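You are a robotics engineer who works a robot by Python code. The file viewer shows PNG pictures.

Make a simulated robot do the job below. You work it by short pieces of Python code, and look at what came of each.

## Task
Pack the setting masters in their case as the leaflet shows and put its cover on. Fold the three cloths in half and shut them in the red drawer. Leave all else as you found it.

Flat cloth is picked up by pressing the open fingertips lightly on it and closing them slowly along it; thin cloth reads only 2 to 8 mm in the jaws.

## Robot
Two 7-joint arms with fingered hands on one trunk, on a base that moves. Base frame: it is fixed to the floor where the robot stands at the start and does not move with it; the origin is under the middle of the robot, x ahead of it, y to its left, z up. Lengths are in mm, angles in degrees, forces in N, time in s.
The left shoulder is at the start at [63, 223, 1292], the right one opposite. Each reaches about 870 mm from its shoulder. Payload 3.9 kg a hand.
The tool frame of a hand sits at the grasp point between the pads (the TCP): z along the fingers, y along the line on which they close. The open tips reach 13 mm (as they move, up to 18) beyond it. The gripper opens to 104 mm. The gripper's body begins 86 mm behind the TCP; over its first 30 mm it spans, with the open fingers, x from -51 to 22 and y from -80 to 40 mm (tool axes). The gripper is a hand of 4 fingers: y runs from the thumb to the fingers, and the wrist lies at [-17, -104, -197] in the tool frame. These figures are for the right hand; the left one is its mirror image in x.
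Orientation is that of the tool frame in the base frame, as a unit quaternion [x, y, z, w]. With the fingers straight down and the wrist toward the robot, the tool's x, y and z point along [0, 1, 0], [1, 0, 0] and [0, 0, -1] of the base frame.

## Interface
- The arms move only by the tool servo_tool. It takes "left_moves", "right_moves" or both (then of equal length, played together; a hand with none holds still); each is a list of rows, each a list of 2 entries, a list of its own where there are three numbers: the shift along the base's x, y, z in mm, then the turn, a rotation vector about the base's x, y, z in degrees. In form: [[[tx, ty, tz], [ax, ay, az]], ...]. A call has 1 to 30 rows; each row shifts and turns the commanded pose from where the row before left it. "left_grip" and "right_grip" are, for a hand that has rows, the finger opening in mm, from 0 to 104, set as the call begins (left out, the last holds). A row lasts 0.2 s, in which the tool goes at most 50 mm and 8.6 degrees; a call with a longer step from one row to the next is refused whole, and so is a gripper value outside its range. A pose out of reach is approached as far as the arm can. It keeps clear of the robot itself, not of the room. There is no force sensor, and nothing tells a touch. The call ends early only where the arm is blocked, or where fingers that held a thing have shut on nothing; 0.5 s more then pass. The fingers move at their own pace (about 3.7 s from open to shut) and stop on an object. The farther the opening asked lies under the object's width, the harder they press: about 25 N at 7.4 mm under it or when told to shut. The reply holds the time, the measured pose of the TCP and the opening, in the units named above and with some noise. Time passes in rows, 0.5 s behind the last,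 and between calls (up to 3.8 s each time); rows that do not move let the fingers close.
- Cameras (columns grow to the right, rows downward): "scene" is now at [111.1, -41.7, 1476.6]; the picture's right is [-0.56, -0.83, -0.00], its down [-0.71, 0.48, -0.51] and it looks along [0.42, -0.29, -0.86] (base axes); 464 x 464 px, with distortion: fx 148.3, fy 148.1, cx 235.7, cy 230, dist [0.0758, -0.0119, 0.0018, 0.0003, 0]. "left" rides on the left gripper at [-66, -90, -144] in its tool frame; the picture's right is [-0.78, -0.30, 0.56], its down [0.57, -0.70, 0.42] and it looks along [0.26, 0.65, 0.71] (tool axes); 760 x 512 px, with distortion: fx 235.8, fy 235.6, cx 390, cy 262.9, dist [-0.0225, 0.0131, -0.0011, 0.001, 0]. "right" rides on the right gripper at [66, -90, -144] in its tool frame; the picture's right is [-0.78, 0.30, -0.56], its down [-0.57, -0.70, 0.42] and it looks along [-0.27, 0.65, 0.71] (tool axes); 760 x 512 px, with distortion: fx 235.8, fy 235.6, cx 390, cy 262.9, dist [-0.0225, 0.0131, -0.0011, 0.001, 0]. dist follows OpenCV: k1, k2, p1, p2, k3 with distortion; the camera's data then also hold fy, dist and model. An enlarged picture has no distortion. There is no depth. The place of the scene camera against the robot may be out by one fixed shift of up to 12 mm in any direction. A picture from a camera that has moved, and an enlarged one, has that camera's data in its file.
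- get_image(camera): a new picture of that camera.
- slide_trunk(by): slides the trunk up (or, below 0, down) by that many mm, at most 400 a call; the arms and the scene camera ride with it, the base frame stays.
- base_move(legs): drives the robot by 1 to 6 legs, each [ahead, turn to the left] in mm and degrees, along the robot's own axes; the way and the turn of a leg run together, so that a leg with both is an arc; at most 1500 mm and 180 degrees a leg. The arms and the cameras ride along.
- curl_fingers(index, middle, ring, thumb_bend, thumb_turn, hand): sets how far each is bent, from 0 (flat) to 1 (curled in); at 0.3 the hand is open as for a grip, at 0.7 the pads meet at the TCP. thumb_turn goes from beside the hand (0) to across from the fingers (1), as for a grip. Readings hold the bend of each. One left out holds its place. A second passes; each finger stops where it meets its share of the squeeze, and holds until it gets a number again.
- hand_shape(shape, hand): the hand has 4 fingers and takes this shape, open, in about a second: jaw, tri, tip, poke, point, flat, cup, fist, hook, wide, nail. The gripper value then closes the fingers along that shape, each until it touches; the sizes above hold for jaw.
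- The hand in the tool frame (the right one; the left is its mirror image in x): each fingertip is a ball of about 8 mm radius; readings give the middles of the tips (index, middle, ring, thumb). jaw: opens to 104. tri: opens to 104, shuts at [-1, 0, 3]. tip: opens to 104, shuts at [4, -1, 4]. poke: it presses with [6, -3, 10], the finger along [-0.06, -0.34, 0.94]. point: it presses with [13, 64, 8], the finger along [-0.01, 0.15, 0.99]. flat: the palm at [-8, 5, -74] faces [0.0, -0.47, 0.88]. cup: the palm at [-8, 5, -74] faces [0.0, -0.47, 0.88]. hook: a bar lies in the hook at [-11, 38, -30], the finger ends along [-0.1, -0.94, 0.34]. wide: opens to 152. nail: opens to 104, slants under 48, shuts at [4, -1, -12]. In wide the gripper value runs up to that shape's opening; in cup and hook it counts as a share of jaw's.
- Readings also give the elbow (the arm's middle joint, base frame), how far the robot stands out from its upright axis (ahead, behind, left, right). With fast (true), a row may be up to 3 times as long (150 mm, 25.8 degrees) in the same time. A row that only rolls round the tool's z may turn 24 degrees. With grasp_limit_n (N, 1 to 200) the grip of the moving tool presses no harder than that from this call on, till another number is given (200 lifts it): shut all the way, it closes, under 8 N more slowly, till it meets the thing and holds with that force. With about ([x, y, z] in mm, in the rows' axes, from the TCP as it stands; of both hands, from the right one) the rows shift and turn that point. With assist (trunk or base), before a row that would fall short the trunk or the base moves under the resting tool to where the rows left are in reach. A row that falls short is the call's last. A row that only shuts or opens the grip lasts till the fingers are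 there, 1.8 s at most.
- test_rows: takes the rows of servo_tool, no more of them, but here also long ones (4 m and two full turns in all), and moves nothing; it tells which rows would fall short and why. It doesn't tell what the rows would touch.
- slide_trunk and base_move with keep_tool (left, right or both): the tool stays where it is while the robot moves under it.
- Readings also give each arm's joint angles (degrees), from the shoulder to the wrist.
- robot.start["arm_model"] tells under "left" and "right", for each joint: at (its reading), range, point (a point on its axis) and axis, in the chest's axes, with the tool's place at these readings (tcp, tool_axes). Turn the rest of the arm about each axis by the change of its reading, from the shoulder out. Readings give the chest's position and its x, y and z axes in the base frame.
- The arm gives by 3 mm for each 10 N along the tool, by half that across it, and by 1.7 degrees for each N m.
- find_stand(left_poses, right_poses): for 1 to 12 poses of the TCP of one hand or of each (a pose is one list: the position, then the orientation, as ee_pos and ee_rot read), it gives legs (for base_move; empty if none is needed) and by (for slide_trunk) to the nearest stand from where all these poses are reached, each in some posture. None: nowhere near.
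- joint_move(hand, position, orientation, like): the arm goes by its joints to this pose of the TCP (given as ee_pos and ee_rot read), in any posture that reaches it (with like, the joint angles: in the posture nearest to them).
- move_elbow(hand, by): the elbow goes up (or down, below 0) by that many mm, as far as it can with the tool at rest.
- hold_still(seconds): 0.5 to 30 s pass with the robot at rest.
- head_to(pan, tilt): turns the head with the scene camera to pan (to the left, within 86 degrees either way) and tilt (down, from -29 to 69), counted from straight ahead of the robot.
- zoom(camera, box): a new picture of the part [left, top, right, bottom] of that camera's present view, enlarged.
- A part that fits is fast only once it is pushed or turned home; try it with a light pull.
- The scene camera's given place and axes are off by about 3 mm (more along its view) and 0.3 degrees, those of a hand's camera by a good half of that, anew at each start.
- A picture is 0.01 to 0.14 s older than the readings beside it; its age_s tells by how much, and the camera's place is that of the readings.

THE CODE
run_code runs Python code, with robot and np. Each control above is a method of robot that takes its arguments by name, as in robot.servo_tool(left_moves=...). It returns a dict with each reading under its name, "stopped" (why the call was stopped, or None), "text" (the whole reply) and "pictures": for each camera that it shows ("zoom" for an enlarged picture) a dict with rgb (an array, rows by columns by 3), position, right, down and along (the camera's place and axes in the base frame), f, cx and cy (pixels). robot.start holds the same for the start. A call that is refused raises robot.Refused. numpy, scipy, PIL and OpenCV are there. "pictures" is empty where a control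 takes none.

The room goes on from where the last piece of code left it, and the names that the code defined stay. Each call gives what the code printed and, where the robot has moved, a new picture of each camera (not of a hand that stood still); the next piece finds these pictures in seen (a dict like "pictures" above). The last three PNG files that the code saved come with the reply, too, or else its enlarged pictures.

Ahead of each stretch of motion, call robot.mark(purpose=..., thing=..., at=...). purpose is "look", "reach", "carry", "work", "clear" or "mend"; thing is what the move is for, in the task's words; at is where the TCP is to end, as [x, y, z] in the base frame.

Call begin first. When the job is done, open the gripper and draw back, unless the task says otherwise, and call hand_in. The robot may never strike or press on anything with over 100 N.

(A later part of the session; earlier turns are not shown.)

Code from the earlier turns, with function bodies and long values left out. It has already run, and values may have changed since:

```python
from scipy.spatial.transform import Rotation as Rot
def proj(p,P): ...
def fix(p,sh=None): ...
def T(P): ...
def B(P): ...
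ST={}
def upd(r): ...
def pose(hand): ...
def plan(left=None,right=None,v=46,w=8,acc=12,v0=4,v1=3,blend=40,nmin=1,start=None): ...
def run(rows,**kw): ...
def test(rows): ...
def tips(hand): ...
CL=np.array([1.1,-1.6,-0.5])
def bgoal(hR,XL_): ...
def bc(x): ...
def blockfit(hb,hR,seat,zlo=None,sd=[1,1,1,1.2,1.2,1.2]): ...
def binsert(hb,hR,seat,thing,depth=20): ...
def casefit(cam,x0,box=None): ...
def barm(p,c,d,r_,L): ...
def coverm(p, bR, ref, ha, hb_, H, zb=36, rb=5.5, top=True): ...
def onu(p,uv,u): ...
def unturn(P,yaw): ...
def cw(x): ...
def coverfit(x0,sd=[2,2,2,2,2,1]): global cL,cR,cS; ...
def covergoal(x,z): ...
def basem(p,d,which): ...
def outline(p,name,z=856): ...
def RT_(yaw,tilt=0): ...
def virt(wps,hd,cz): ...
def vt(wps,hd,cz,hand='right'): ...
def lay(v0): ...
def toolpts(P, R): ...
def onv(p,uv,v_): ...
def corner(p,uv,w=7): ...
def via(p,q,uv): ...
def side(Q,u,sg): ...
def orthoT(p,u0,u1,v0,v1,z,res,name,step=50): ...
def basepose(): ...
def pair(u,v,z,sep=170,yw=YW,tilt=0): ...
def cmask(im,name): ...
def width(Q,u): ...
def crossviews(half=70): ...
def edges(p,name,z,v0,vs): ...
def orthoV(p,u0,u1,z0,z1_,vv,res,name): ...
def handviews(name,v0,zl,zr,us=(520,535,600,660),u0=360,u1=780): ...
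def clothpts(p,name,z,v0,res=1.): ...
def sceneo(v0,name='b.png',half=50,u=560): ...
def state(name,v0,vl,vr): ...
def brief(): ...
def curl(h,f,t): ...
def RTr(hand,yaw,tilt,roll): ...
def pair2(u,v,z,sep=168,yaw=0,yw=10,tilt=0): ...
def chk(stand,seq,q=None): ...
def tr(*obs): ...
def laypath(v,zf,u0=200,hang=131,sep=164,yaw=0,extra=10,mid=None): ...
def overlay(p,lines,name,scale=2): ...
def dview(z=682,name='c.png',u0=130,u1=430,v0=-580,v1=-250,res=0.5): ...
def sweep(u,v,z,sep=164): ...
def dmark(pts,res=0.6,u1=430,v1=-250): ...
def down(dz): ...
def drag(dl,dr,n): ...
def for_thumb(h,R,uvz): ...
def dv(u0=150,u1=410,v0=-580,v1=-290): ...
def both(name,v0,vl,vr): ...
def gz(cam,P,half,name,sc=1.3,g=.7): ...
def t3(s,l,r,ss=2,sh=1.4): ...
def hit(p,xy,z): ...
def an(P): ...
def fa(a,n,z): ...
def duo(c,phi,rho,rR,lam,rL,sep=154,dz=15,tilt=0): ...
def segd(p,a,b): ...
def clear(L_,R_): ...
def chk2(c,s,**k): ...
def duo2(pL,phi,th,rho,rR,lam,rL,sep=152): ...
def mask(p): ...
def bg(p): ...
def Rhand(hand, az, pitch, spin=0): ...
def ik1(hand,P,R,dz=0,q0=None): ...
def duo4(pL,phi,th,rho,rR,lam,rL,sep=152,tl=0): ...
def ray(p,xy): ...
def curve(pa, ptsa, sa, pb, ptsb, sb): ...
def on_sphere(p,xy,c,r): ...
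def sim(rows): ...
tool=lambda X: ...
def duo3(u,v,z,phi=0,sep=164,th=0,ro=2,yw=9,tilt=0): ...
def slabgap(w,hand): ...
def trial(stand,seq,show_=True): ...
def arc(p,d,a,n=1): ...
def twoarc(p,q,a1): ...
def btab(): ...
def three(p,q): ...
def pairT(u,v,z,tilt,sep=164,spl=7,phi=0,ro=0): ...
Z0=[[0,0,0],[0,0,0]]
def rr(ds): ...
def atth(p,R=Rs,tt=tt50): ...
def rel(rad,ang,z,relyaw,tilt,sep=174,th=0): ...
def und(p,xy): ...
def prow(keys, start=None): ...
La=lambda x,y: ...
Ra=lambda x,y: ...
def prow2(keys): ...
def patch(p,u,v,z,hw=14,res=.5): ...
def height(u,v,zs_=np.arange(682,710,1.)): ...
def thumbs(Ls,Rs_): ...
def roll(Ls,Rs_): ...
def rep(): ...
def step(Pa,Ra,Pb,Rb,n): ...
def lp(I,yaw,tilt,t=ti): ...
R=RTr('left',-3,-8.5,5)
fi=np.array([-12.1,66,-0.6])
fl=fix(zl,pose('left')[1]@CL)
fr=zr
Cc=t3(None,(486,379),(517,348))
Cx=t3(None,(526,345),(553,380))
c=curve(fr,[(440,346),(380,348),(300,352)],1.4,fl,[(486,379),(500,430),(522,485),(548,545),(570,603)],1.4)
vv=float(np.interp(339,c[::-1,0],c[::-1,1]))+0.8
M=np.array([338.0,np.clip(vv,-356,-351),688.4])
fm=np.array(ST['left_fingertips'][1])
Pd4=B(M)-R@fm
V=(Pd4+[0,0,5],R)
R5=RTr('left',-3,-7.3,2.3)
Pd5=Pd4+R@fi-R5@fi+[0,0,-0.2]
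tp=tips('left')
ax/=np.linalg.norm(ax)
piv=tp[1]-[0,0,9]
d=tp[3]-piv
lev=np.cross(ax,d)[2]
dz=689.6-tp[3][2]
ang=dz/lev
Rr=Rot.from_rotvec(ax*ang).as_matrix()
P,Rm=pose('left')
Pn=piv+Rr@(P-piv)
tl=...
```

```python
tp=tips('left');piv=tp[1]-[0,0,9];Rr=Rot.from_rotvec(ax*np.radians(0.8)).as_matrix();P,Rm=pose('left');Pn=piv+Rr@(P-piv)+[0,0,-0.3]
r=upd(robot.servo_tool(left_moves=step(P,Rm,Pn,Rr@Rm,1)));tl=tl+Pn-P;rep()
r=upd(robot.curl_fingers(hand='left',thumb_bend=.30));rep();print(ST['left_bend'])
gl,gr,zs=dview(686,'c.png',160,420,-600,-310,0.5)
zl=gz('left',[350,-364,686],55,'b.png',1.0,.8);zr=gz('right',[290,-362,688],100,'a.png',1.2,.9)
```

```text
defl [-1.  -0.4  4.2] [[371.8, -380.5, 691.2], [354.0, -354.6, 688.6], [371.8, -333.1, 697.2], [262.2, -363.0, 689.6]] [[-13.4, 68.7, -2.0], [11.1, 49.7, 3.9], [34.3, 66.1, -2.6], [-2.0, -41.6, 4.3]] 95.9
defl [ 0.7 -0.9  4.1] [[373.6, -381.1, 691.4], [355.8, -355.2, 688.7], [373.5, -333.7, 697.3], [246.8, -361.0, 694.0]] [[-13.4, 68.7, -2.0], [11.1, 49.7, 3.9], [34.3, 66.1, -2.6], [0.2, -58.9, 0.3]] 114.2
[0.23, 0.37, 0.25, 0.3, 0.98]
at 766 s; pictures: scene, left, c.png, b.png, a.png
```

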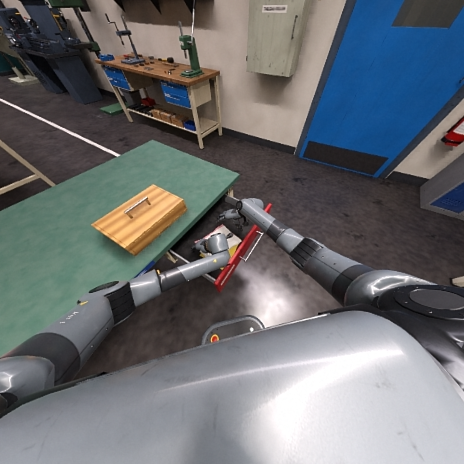

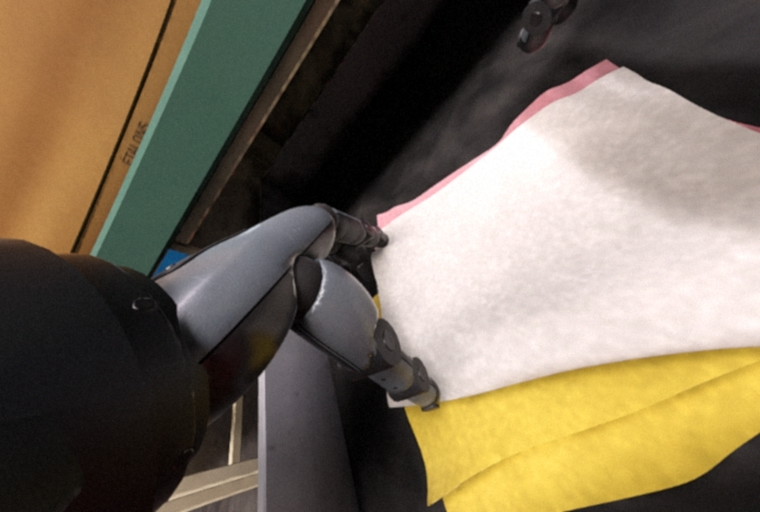

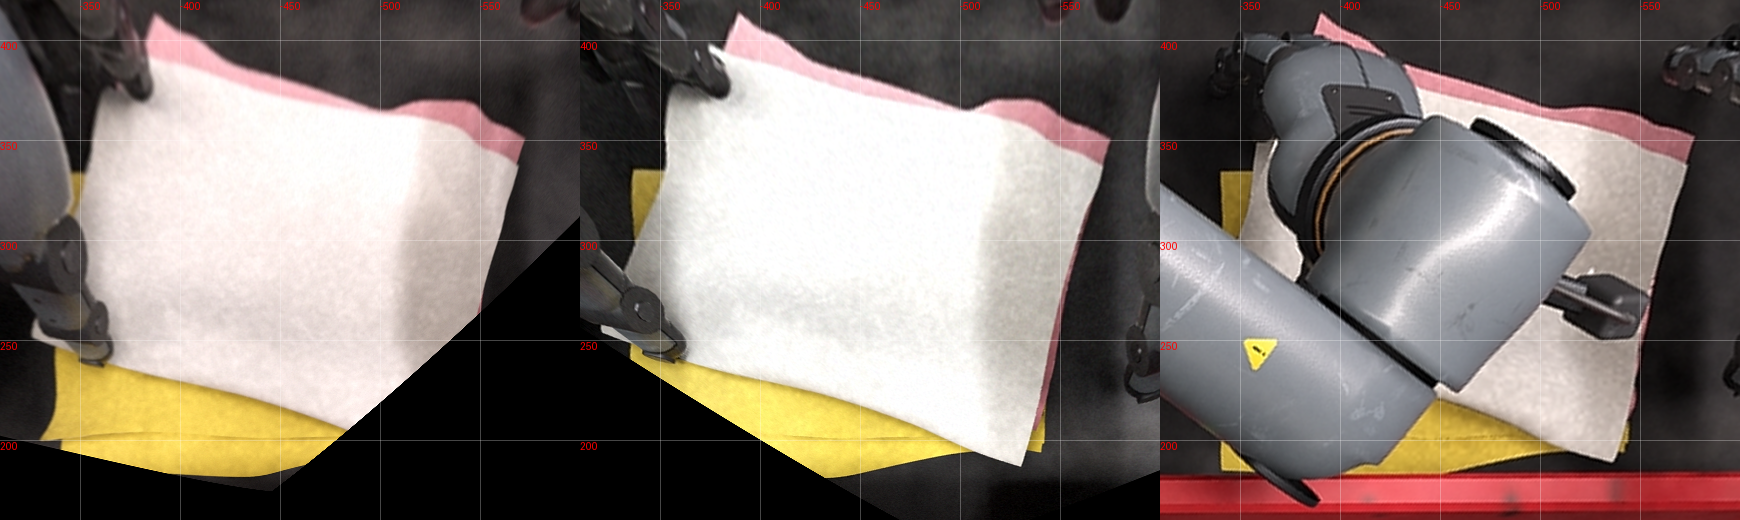

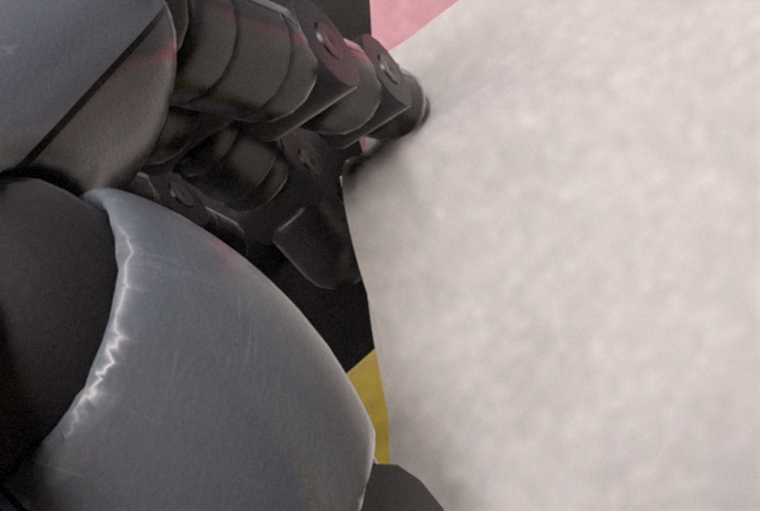

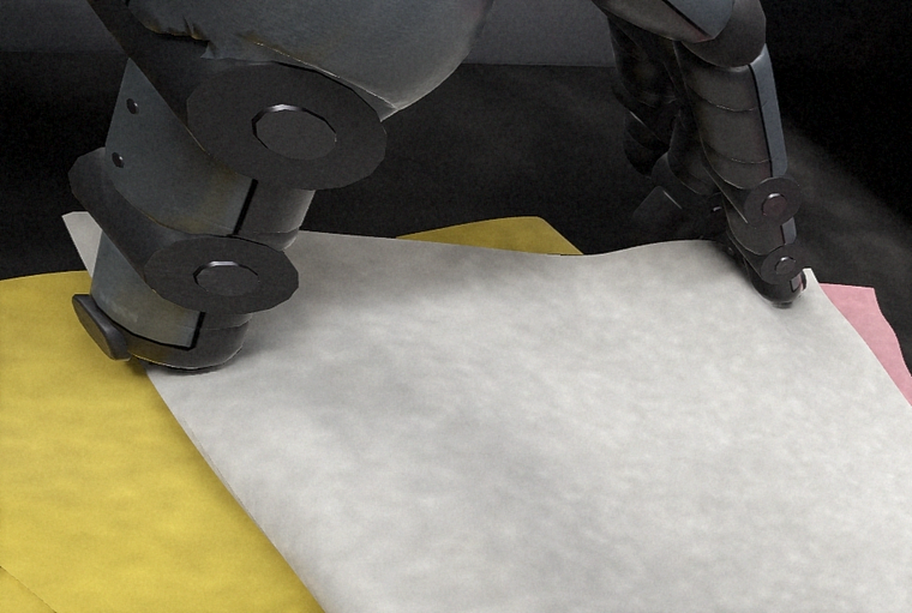

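```python
P,Rm=pose('left');R=RT_(-8,6)
W_=[(P+B([0,2,14]),Rm,5),(B([275,-375,765]),R)]
rows=plan(left=W_,v=16,acc=5,w=4,nmin=5);print(sim(rows));r=test(rows)
if 'every row' in r['text']:
    robot.mark(purpose='clear',thing='white cloth',at=W_[-1][0].round().tolist())
    r=run(rows)
gl,gr,zs=dview(686,'c.png',150,430,-600,-300,0.5)
zl=gz('left',[370,-375,686],50,'b.png',1.2,1.2);zr=gz('right',[300,-362,688],100,'a.png',1.2,1.1)
```

```text
[(208, 64), (209, 63), (206, 63), (204, 64), (203, 69), (202, 75), (203, 79), (203, 82)]
8 rows: every row is in reach
left fingertips at the last pose, as now bent (base frame): [[394.0, -343.0, 769.0], [375.0, -319.0, 762.0], [390.0, -295.0, 769.0], [265.0, -330.0, 755.0]]
at 768 s; pictures: scene, left, c.png, b.png, a.png
```

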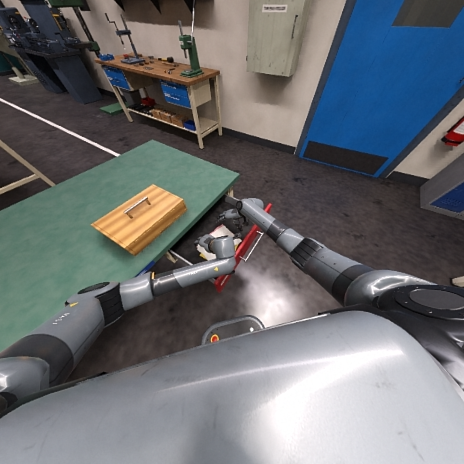

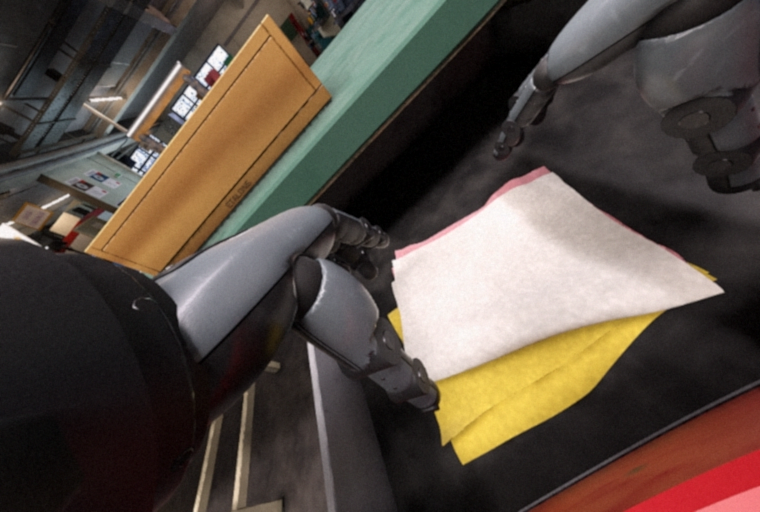

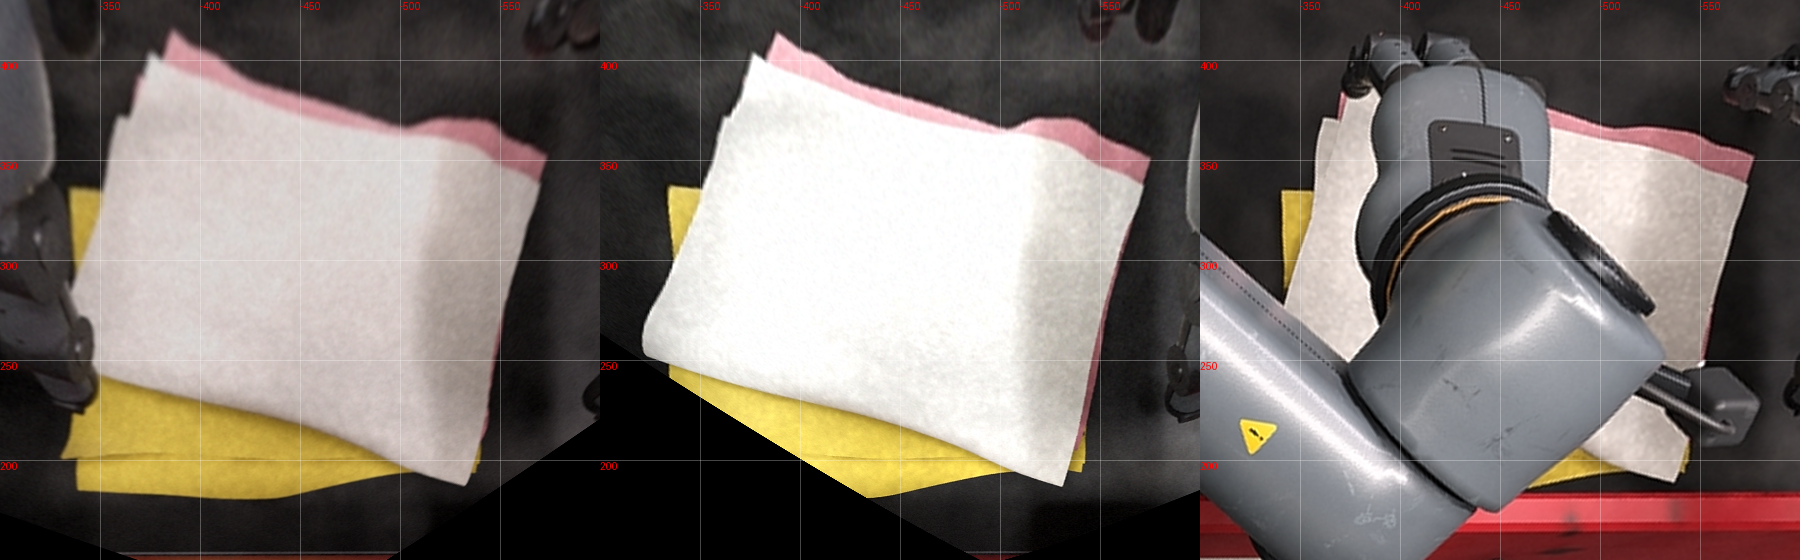

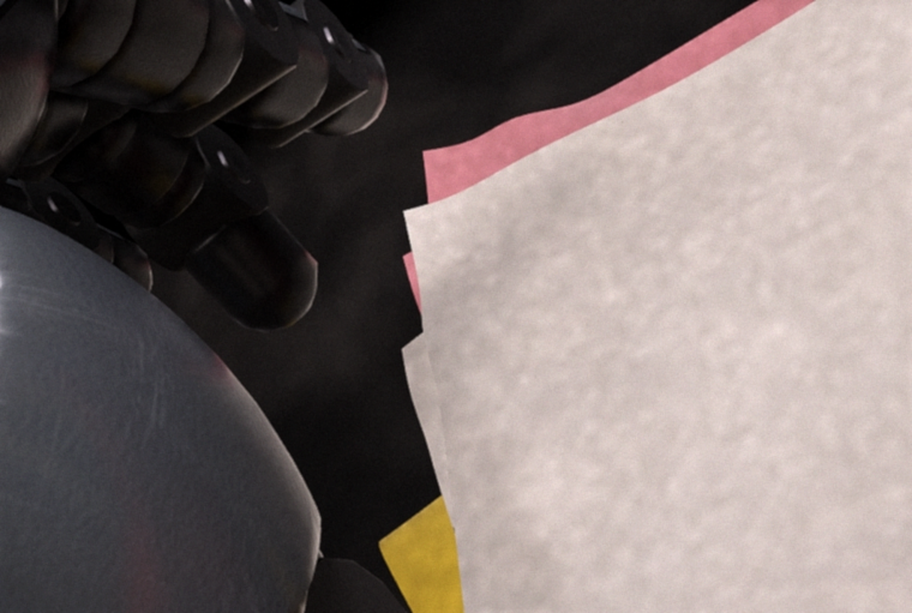

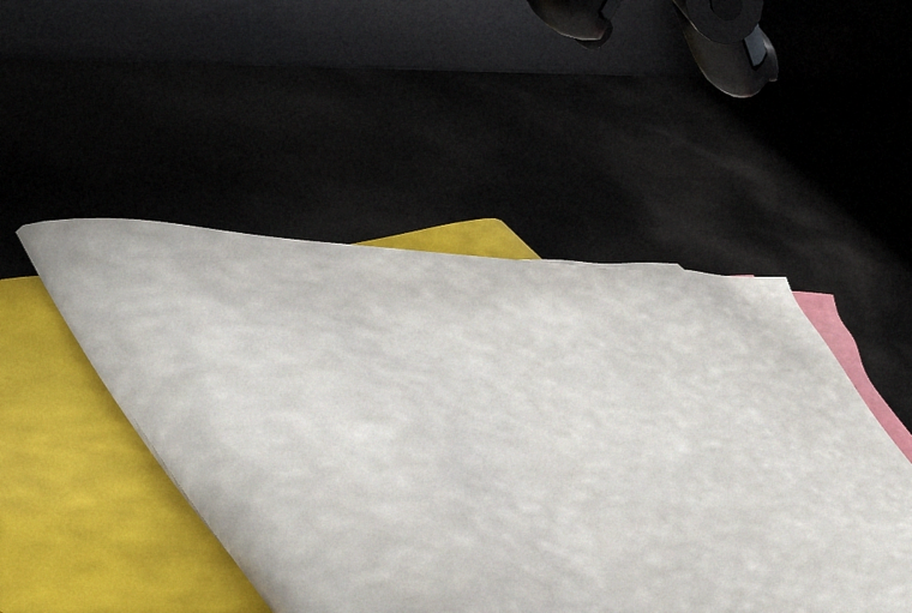

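```python
fl=fix(zl,pose('left')[1]@CL);fr=zr
print('lower',t3(None,(402,350),(679,264),sh=1.2),'upper',t3(None,(403,211),(786,277),sh=1.2),'pink',t3(None,(423,151),(833,294),sh=1.2),t3(None,(403,256),(752,275),sh=1.2))
tR=np.array([33,46,0.]);tT=np.array([0,-47,3.3])
def tiltfor(yaw,ro,a,b,dz):
    ts=np.arange(-10,10,.05);return min(ts,key=lambda t:abs((RTr('left',yaw,t,ro)@(a-b))[2]-dz))
t0=tiltfor(-15,-15,tR,tT,-0.3);R=RTr('left',-15,t0,-15)
A=np.array([363,-359.5,700]);Ph=B(A)-R@tR;print(t0,T(Ph),T(Ph+R@tT),T(Ph+R@[11,46,4]),slabgap((Ph,R),'left'))
rows=plan(left=[(Ph+[0,0,14],R,5),(Ph,R)],v=14,acc=5,w=5,nmin=6);print(sim(rows));r=test(rows)
if 'every row' in r['text']:
    robot.mark(purpose='mend',thing='white cloth',at=Ph.round().tolist())
    r=run(rows,left_grip=76);tl=Ph;rep()
zl=gz('left',[362,-362,686],40,'b.png',1.4,.8);zr=gz('right',[360,-360,688],36,'a.png',1.4,.8)
fl=fix(zl,pose('left')[1]@CL);fr=zr
for p in(fl,fr): print([[np.round(np.array(proj(p,t+B(np.array(d,float))))*1.4).tolist() for d in([0,0,0],[0,0,-18])] for t in tips('left')[2:3]])
```

```text
lower (array([ 377. , -357.1,  680. ]), [0.9, 0.9]) upper (array([ 407.1, -374.3,  682.5]), [0.5, 0.5]) pink (array([ 419.1, -385.9,  681.7]), [0.5, 0.5]) (array([ 397.6, -368.4,  680.8]), [0.4, 0.4])
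3.100000000000186 [ 309.9 -378.3  706. ] [ 264.5 -367.   700.3] [ 357.1 -381.   701.8] 39
[(202, 85), (199, 91), (197, 100), (195, 110), (194, 122), (194, 121), (194, 121)]
7 rows: every row is in reach
left fingertips at the last pose, as now bent (base frame): [[428.0, -350.0, 715.0], [413.0, -326.0, 702.0], [431.0, -303.0, 702.0], [302.0, -323.0, 702.0]]
defl [-0.6  0.2 -0.2] [[349.7, -400.5, 707.1], [356.8, -381.0, 701.4], [361.8, -358.8, 699.7], [263.5, -367.0, 700.5]] [[-10.4, 44.8, 3.8], [11.1, 46.2, 4.1], [33.5, 45.2, -0.2], [-0.5, -47.4, 3.1]] 76.4
[[[460.0, 297.0], [539.0, 382.0]]]
[[[544.0, 232.0], [532.0, 401.0]]]
at 770 s; pictures: scene, left, b.png, a.png
```

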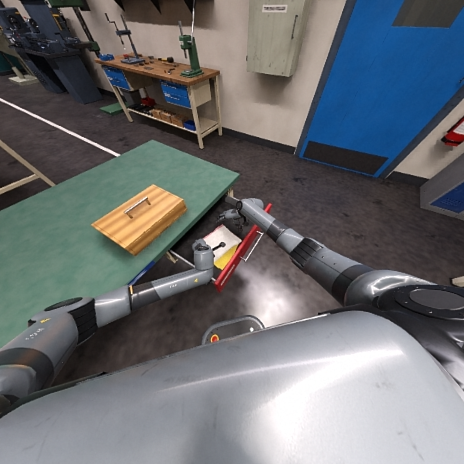

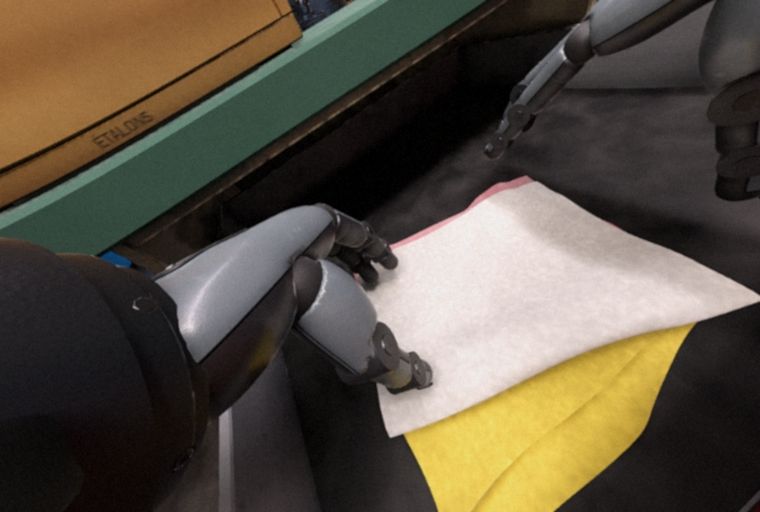

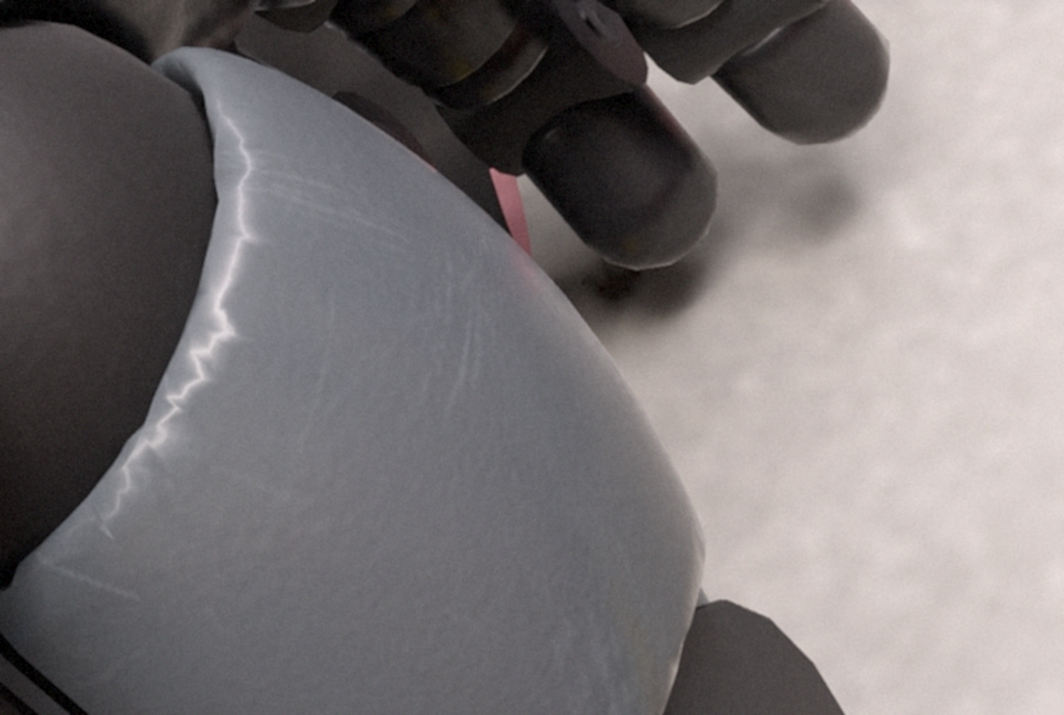

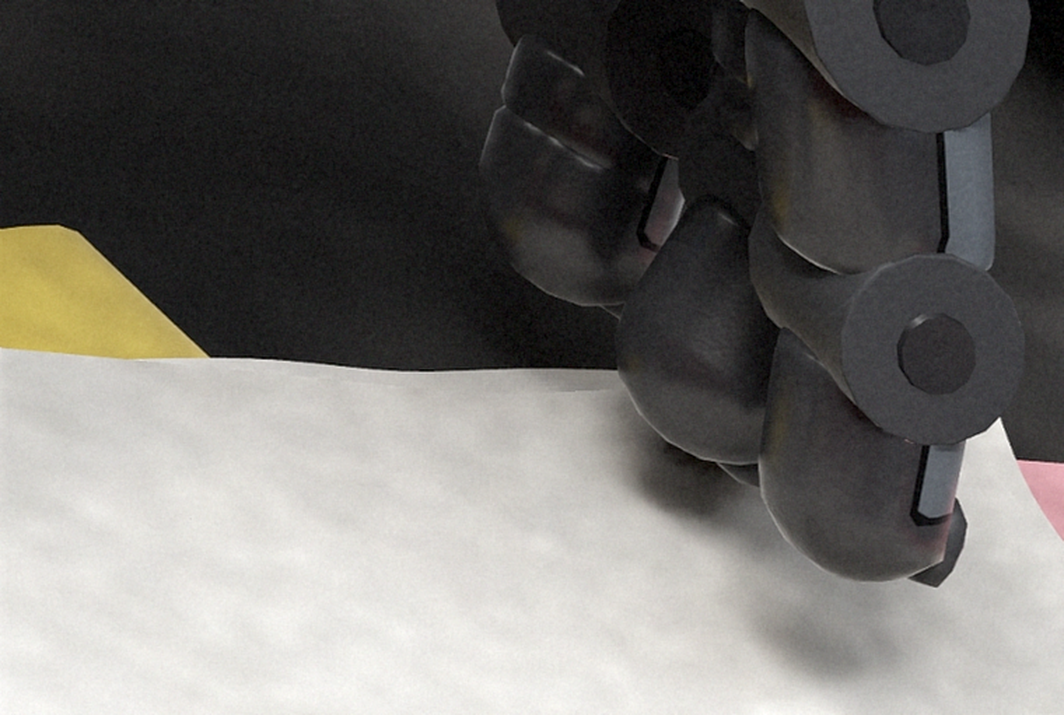

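```python
ft=np.array(ST['left_fingertips']);tR=ft[2];tT=ft[3]
t0=tiltfor(-15,-22,tR,tT,-0.3);R=RTr('left',-15,t0,-22)
A=np.array([363.5,-361.3,688.2]);Pq=B(A)-R@tR;print(t0,T(Pq+ft@R.T).round(1),slabgap((Pq,R),'left'))
body=T(Pq+np.array([[51,40,-86],[51,-80,-86],[51,-80,-116],[22,-80,-86]])@R.T);print(body.round())
P,Rm=pose('left');V=(Pq+[0,0,8],R)
rows={'left_moves':step(P,Rm,*V,3)+step(*V,Pq,R,3)};r=test(rows)
if 'every row' in r['text'] and body[:,1].max()<-285:
    robot.mark(purpose='reach',thing='white cloth',at=Pq.round().tolist())
    r=run(rows);tl=Pq;rep()
zs=gz('scene',[360,-360,686],9,'b.png',1.6,.7);zr=gz('right',[360,-360,688],36,'a.png',1.4,.8);z2=gz('right',T(tips('left')[3])-[0,0,5],65,'c.png',1.0,1.)
```

```text
5.8000000000002245 [[ 350.9 -401.6  700.8]
 [ 358.2 -383.1  692.7]
 [ 363.5 -361.3  688.2]
 [ 265.1 -368.8  688.5]] 47
[[ 364. -311.  760.]
 [ 249. -280.  748.]
 [ 249. -269.  776.]
 [ 241. -306.  759.]]
6 rows: every row is in reach
left fingertips at the last pose, as now bent (base frame): [[406.0, -347.0, 701.0], [410.0, -327.0, 693.0], [413.0, -305.0, 688.0], [316.0, -327.0, 689.0]]
at 770 s; pictures: scene, b.png, a.png, c.png
```

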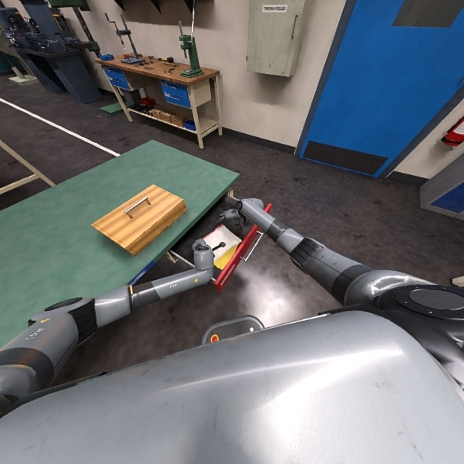

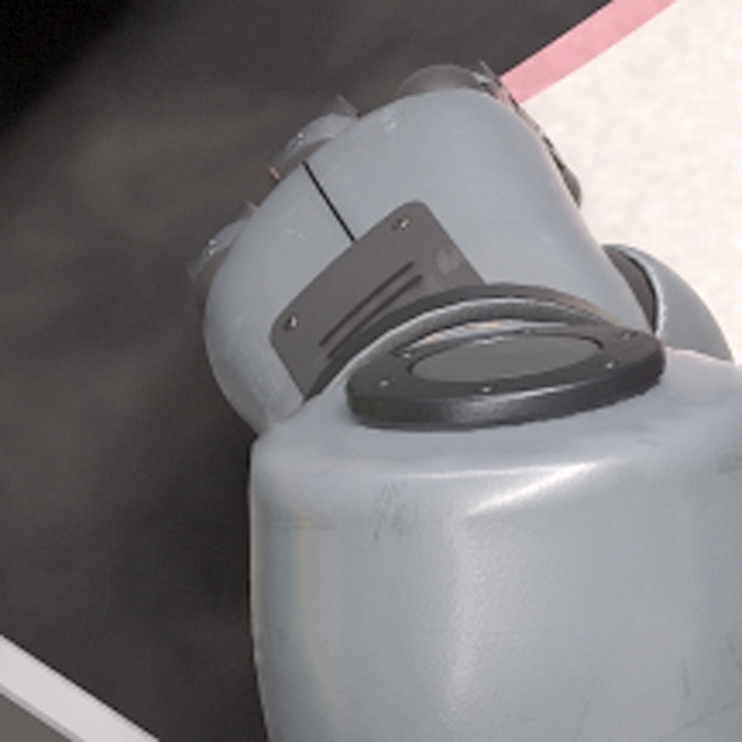

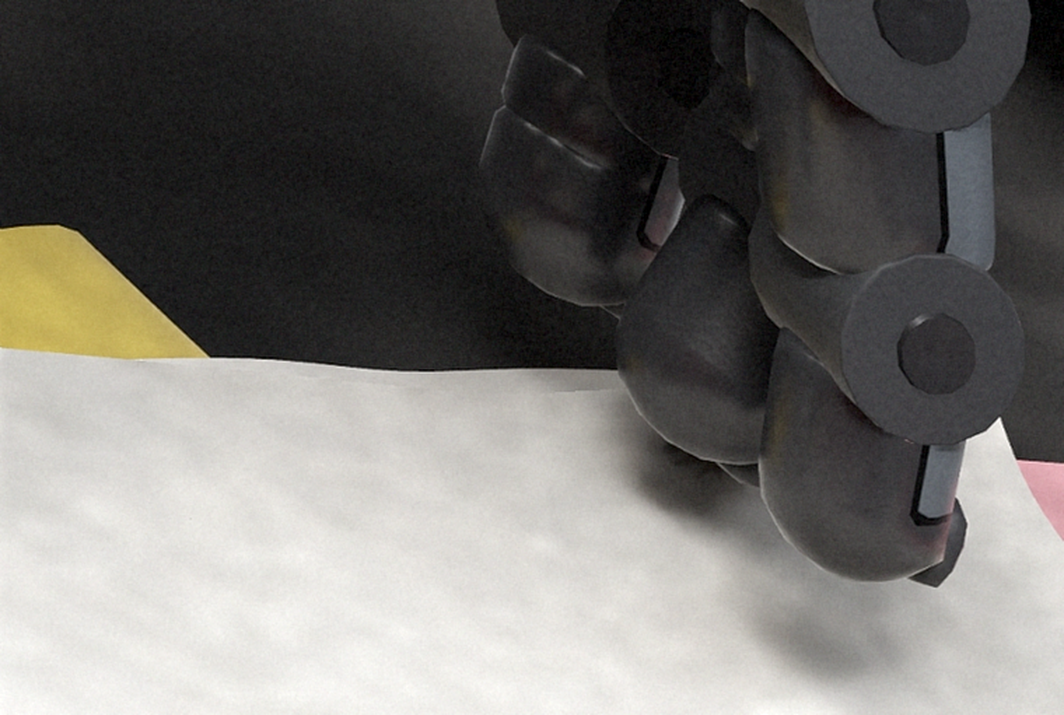

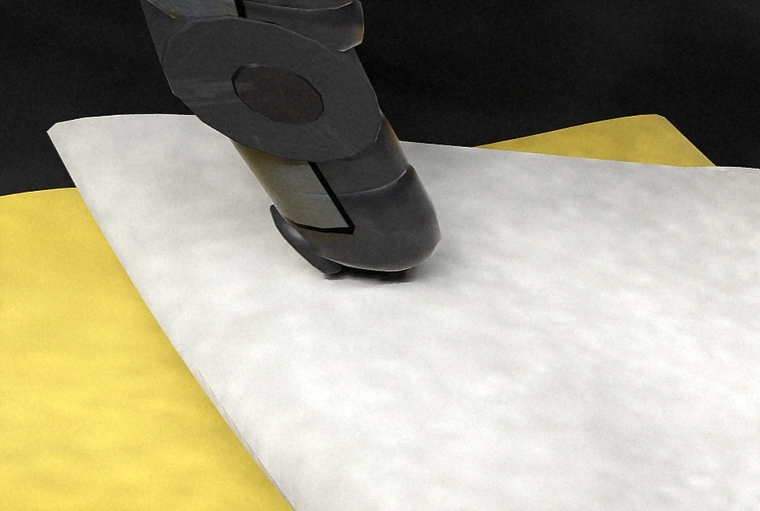

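```python
t0=tiltfor(-10,-21,tR,tT,-0.3);R=RTr('left',-10,t0,-21)
Pq=B(A)-R@tR;print(t0,T(Pq+ft@R.T).round(1),slabgap((Pq,R),'left'))
body=T(Pq+np.array([[51,40,-86],[51,-80,-86],[51,-40,-86],[22,-80,-86]])@R.T);print(body.round())
P,Rm=pose('left');V=(Pq+[0,0,8],R)
rows={'left_moves':step(P,Rm,*V,3)+step(*V,Pq,R,3)};r=test(rows)
if 'every row' in r['text'] and body[:,1].max()<-285:
    robot.mark(purpose='reach',thing='white cloth',at=Pq.round().tolist())
    r=run(rows);tl=Pq;rep()
zl=gz('left',[362,-362,686],40,'b.png',1.2,.8);zr=gz('right',[360,-360,688],36,'a.png',1.4,.8);z2=gz('right',T(tips('left')[3])-[0,0,5],65,'c.png',1.0,1.)
```

```text
5.45000000000022 [[ 354.6 -402.8  700.1]
 [ 360.2 -383.5  692.3]
 [ 363.5 -361.3  688.2]
 [ 266.2 -377.6  688.5]] 51
[[ 360. -313.  761.]
 [ 242. -292.  750.]
 [ 281. -299.  754.]
 [ 236. -319.  760.]]
6 rows: every row is in reach
left fingertips at the last pose, as now bent (base frame): [[410.0, -348.0, 700.0], [412.0, -327.0, 693.0], [413.0, -304.0, 688.0], [319.0, -335.0, 688.0]]
defl [ 0.3 -0.2  1.8] [[354.9, -403.1, 702.1], [360.6, -383.9, 694.1], [363.9, -361.7, 689.9], [266.5, -377.8, 690.2]] [[-10.4, 44.8, 3.8], [11.1, 46.2, 4.1], [33.5, 45.2, -0.2], [-0.5, -47.4, 3.1]] 76.7
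at 772 s; pictures: scene, left, b.png, a.png, c.png
```

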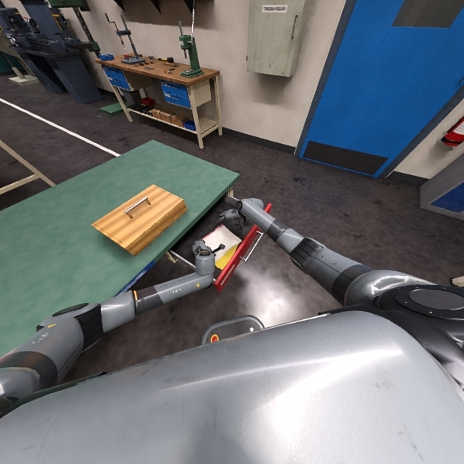

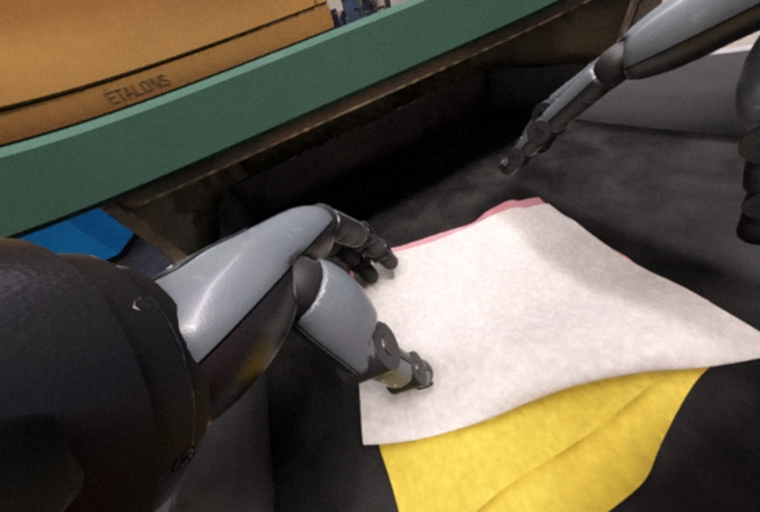

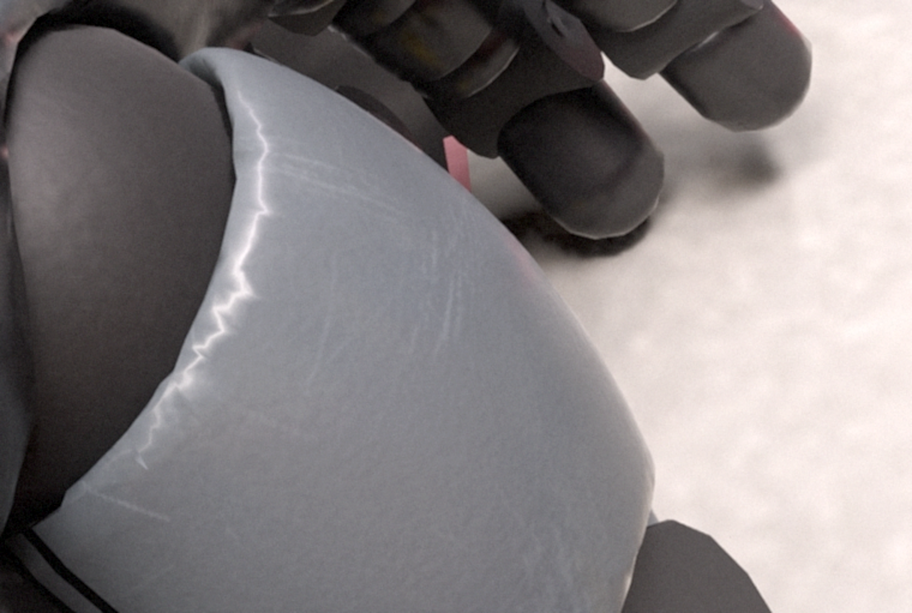

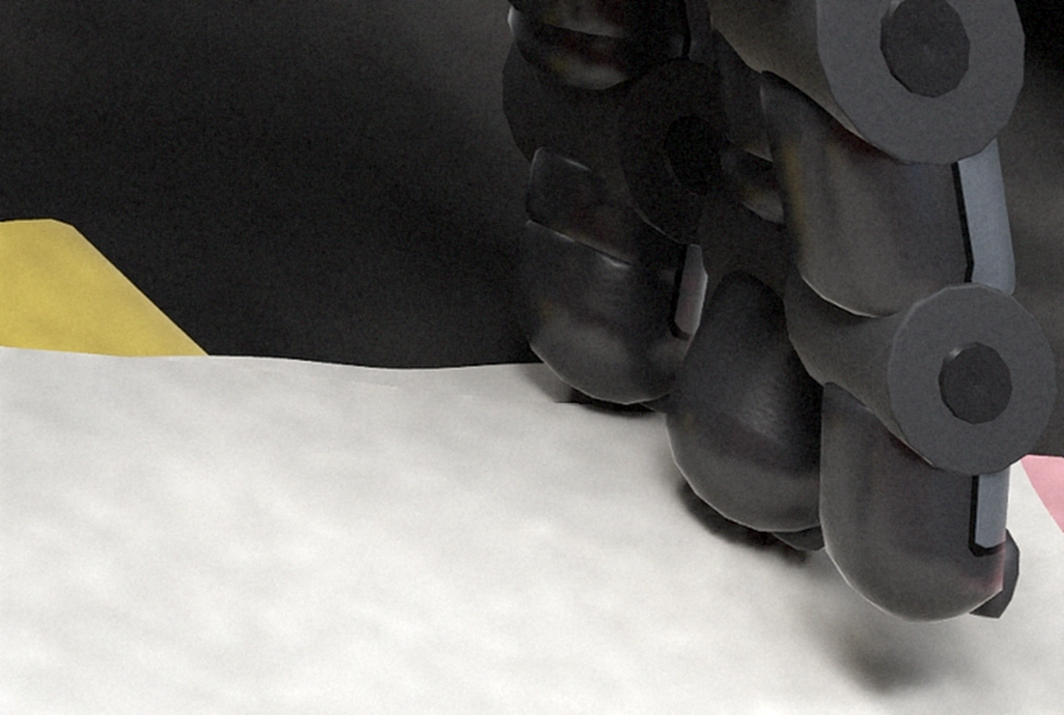

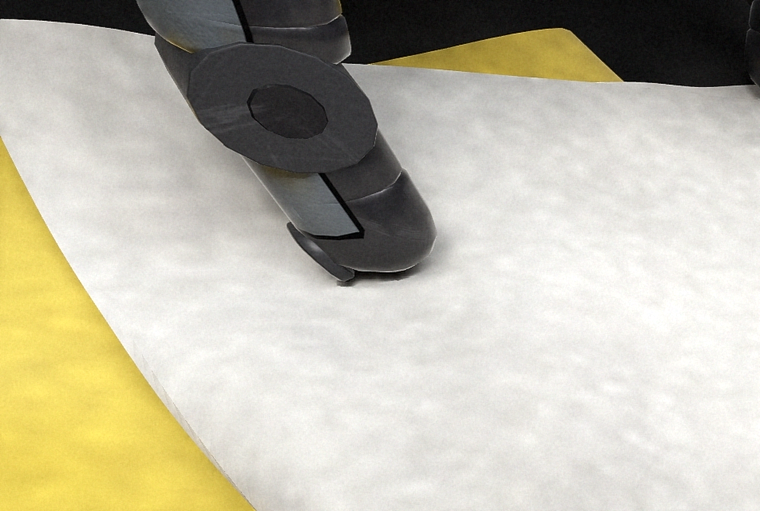

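```python
tR2=np.array([34.4,53.8,-0.2]);tT2=np.array([-0.3,-55.8,2.2])
t2=tiltfor(-10.7,-21,tR2,tT2,-0.3);R2=RTr('left',-10.7,t2,-21)
Pq2=B(A+[0,0,-0.6])-R2@tR2;print(t2,T(Pq2+R2@tT2))
robot.mark(purpose='work',thing='white cloth',at=Pq2.round().tolist())
r=upd(robot.servo_tool(left_moves=step(Pq,R,Pq2,R2,3)+[Z0],left_grip=93));tl=Pq2;rep()
gl,gr,zs=dview(686,'c.png',150,430,-600,-300,0.5)
zr=gz('right',[360,-360,688],36,'a.png',1.0,.8);z2=gz('right',T(tips('left')[3])-[0,0,5],65,'b.png',1.0,1.)
```

```text
5.150000000000215 [ 249.2 -373.5  687.9]
defl [-0.2 -0.2  1. ] [[354.5, -405.4, 701.3], [358.7, -384.7, 692.8], [363.8, -362.7, 687.7], [247.0, -373.0, 689.6]] [[-12.1, 54.4, 4.2], [10.7, 54.0, 4.3], [33.6, 54.5, 0.9], [-0.1, -57.8, 1.3]] 88.3
at 774 s; pictures: scene, left, c.png, a.png, b.png
```

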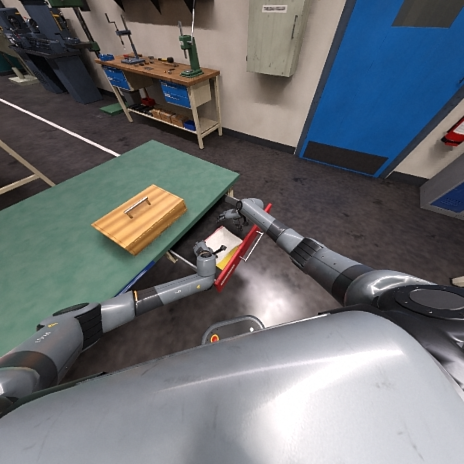

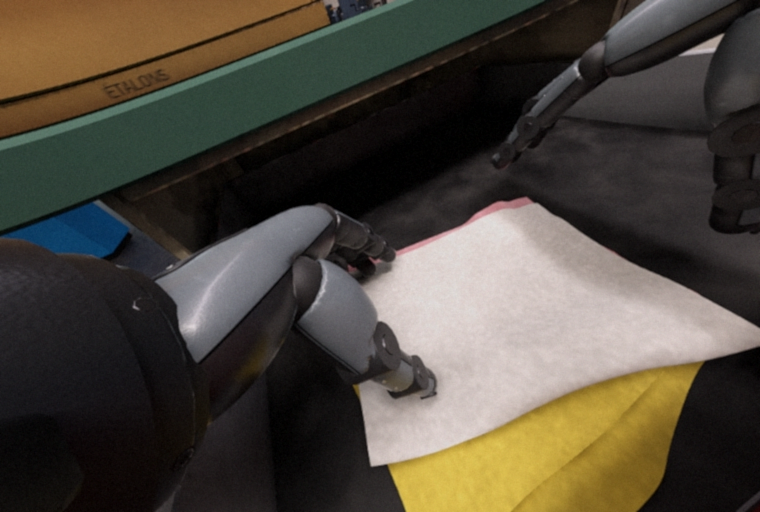

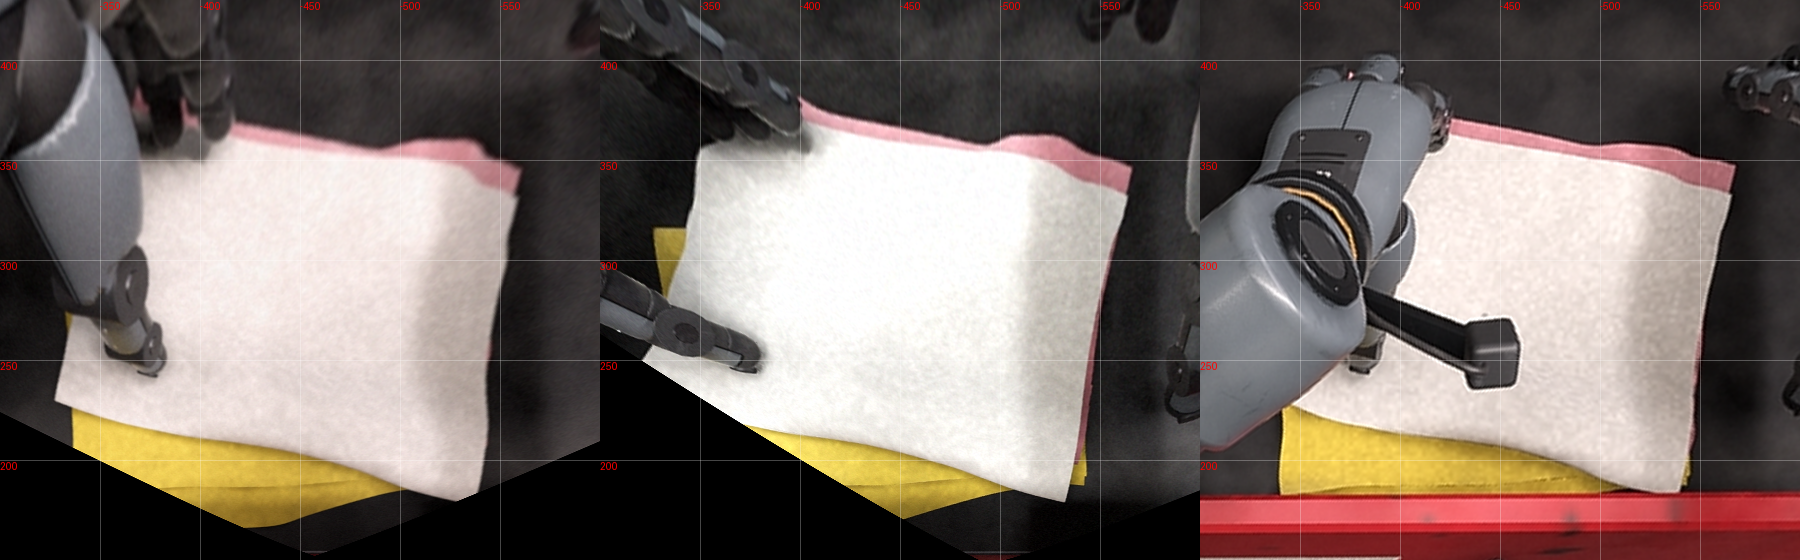

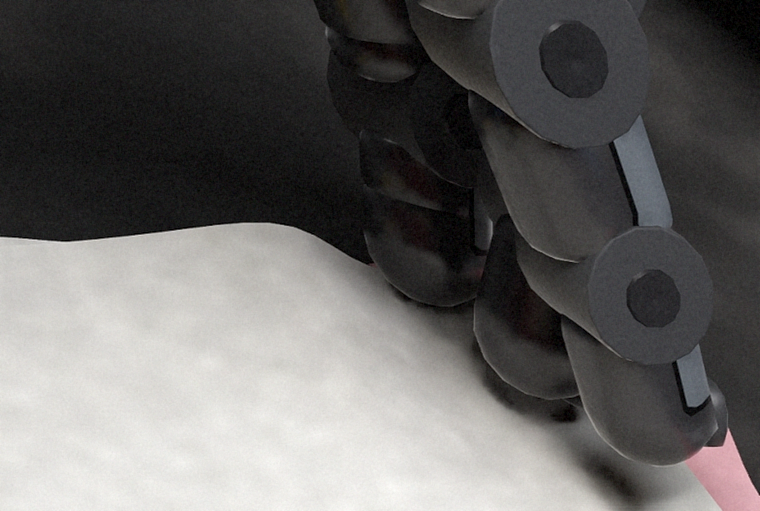

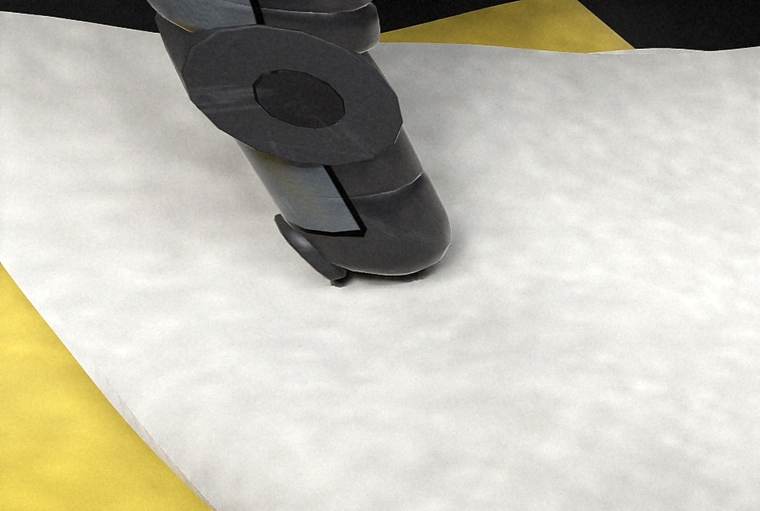

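```python
P,Rm=pose('left');R=RT_(-14,6)
W_=[(P+B([0,0,16]),Rm,6),(B([272,-385,790]),R)]
rows=plan(left=W_,v=18,acc=6,w=5,nmin=5);print(sim(rows));r=test(rows)
if 'every row' in r['text']:
    robot.mark(purpose='clear',thing='white cloth',at=W_[-1][0].round().tolist())
    r=run(rows)
gl,gr,zs=dview(686,'c.png',150,430,-600,-300,0.5)
zl=gz('left',[365,-365,686],42,'b.png',1.2,1.2);zr=gz('right',[365,-362,688],50,'a.png',1.2,1.1)
```

```text
[(189, 126), (188, 124), (188, 115), (190, 107), (193, 101), (197, 98), (200, 97), (202, 97)]
8 rows: every row is in reach
left fingertips at the last pose, as now bent (base frame): [[378.0, -359.0, 791.0], [380.0, -336.0, 791.0], [383.0, -313.0, 795.0], [273.0, -337.0, 781.0]]
at 776 s; pictures: scene, left, c.png, b.png, a.png
```

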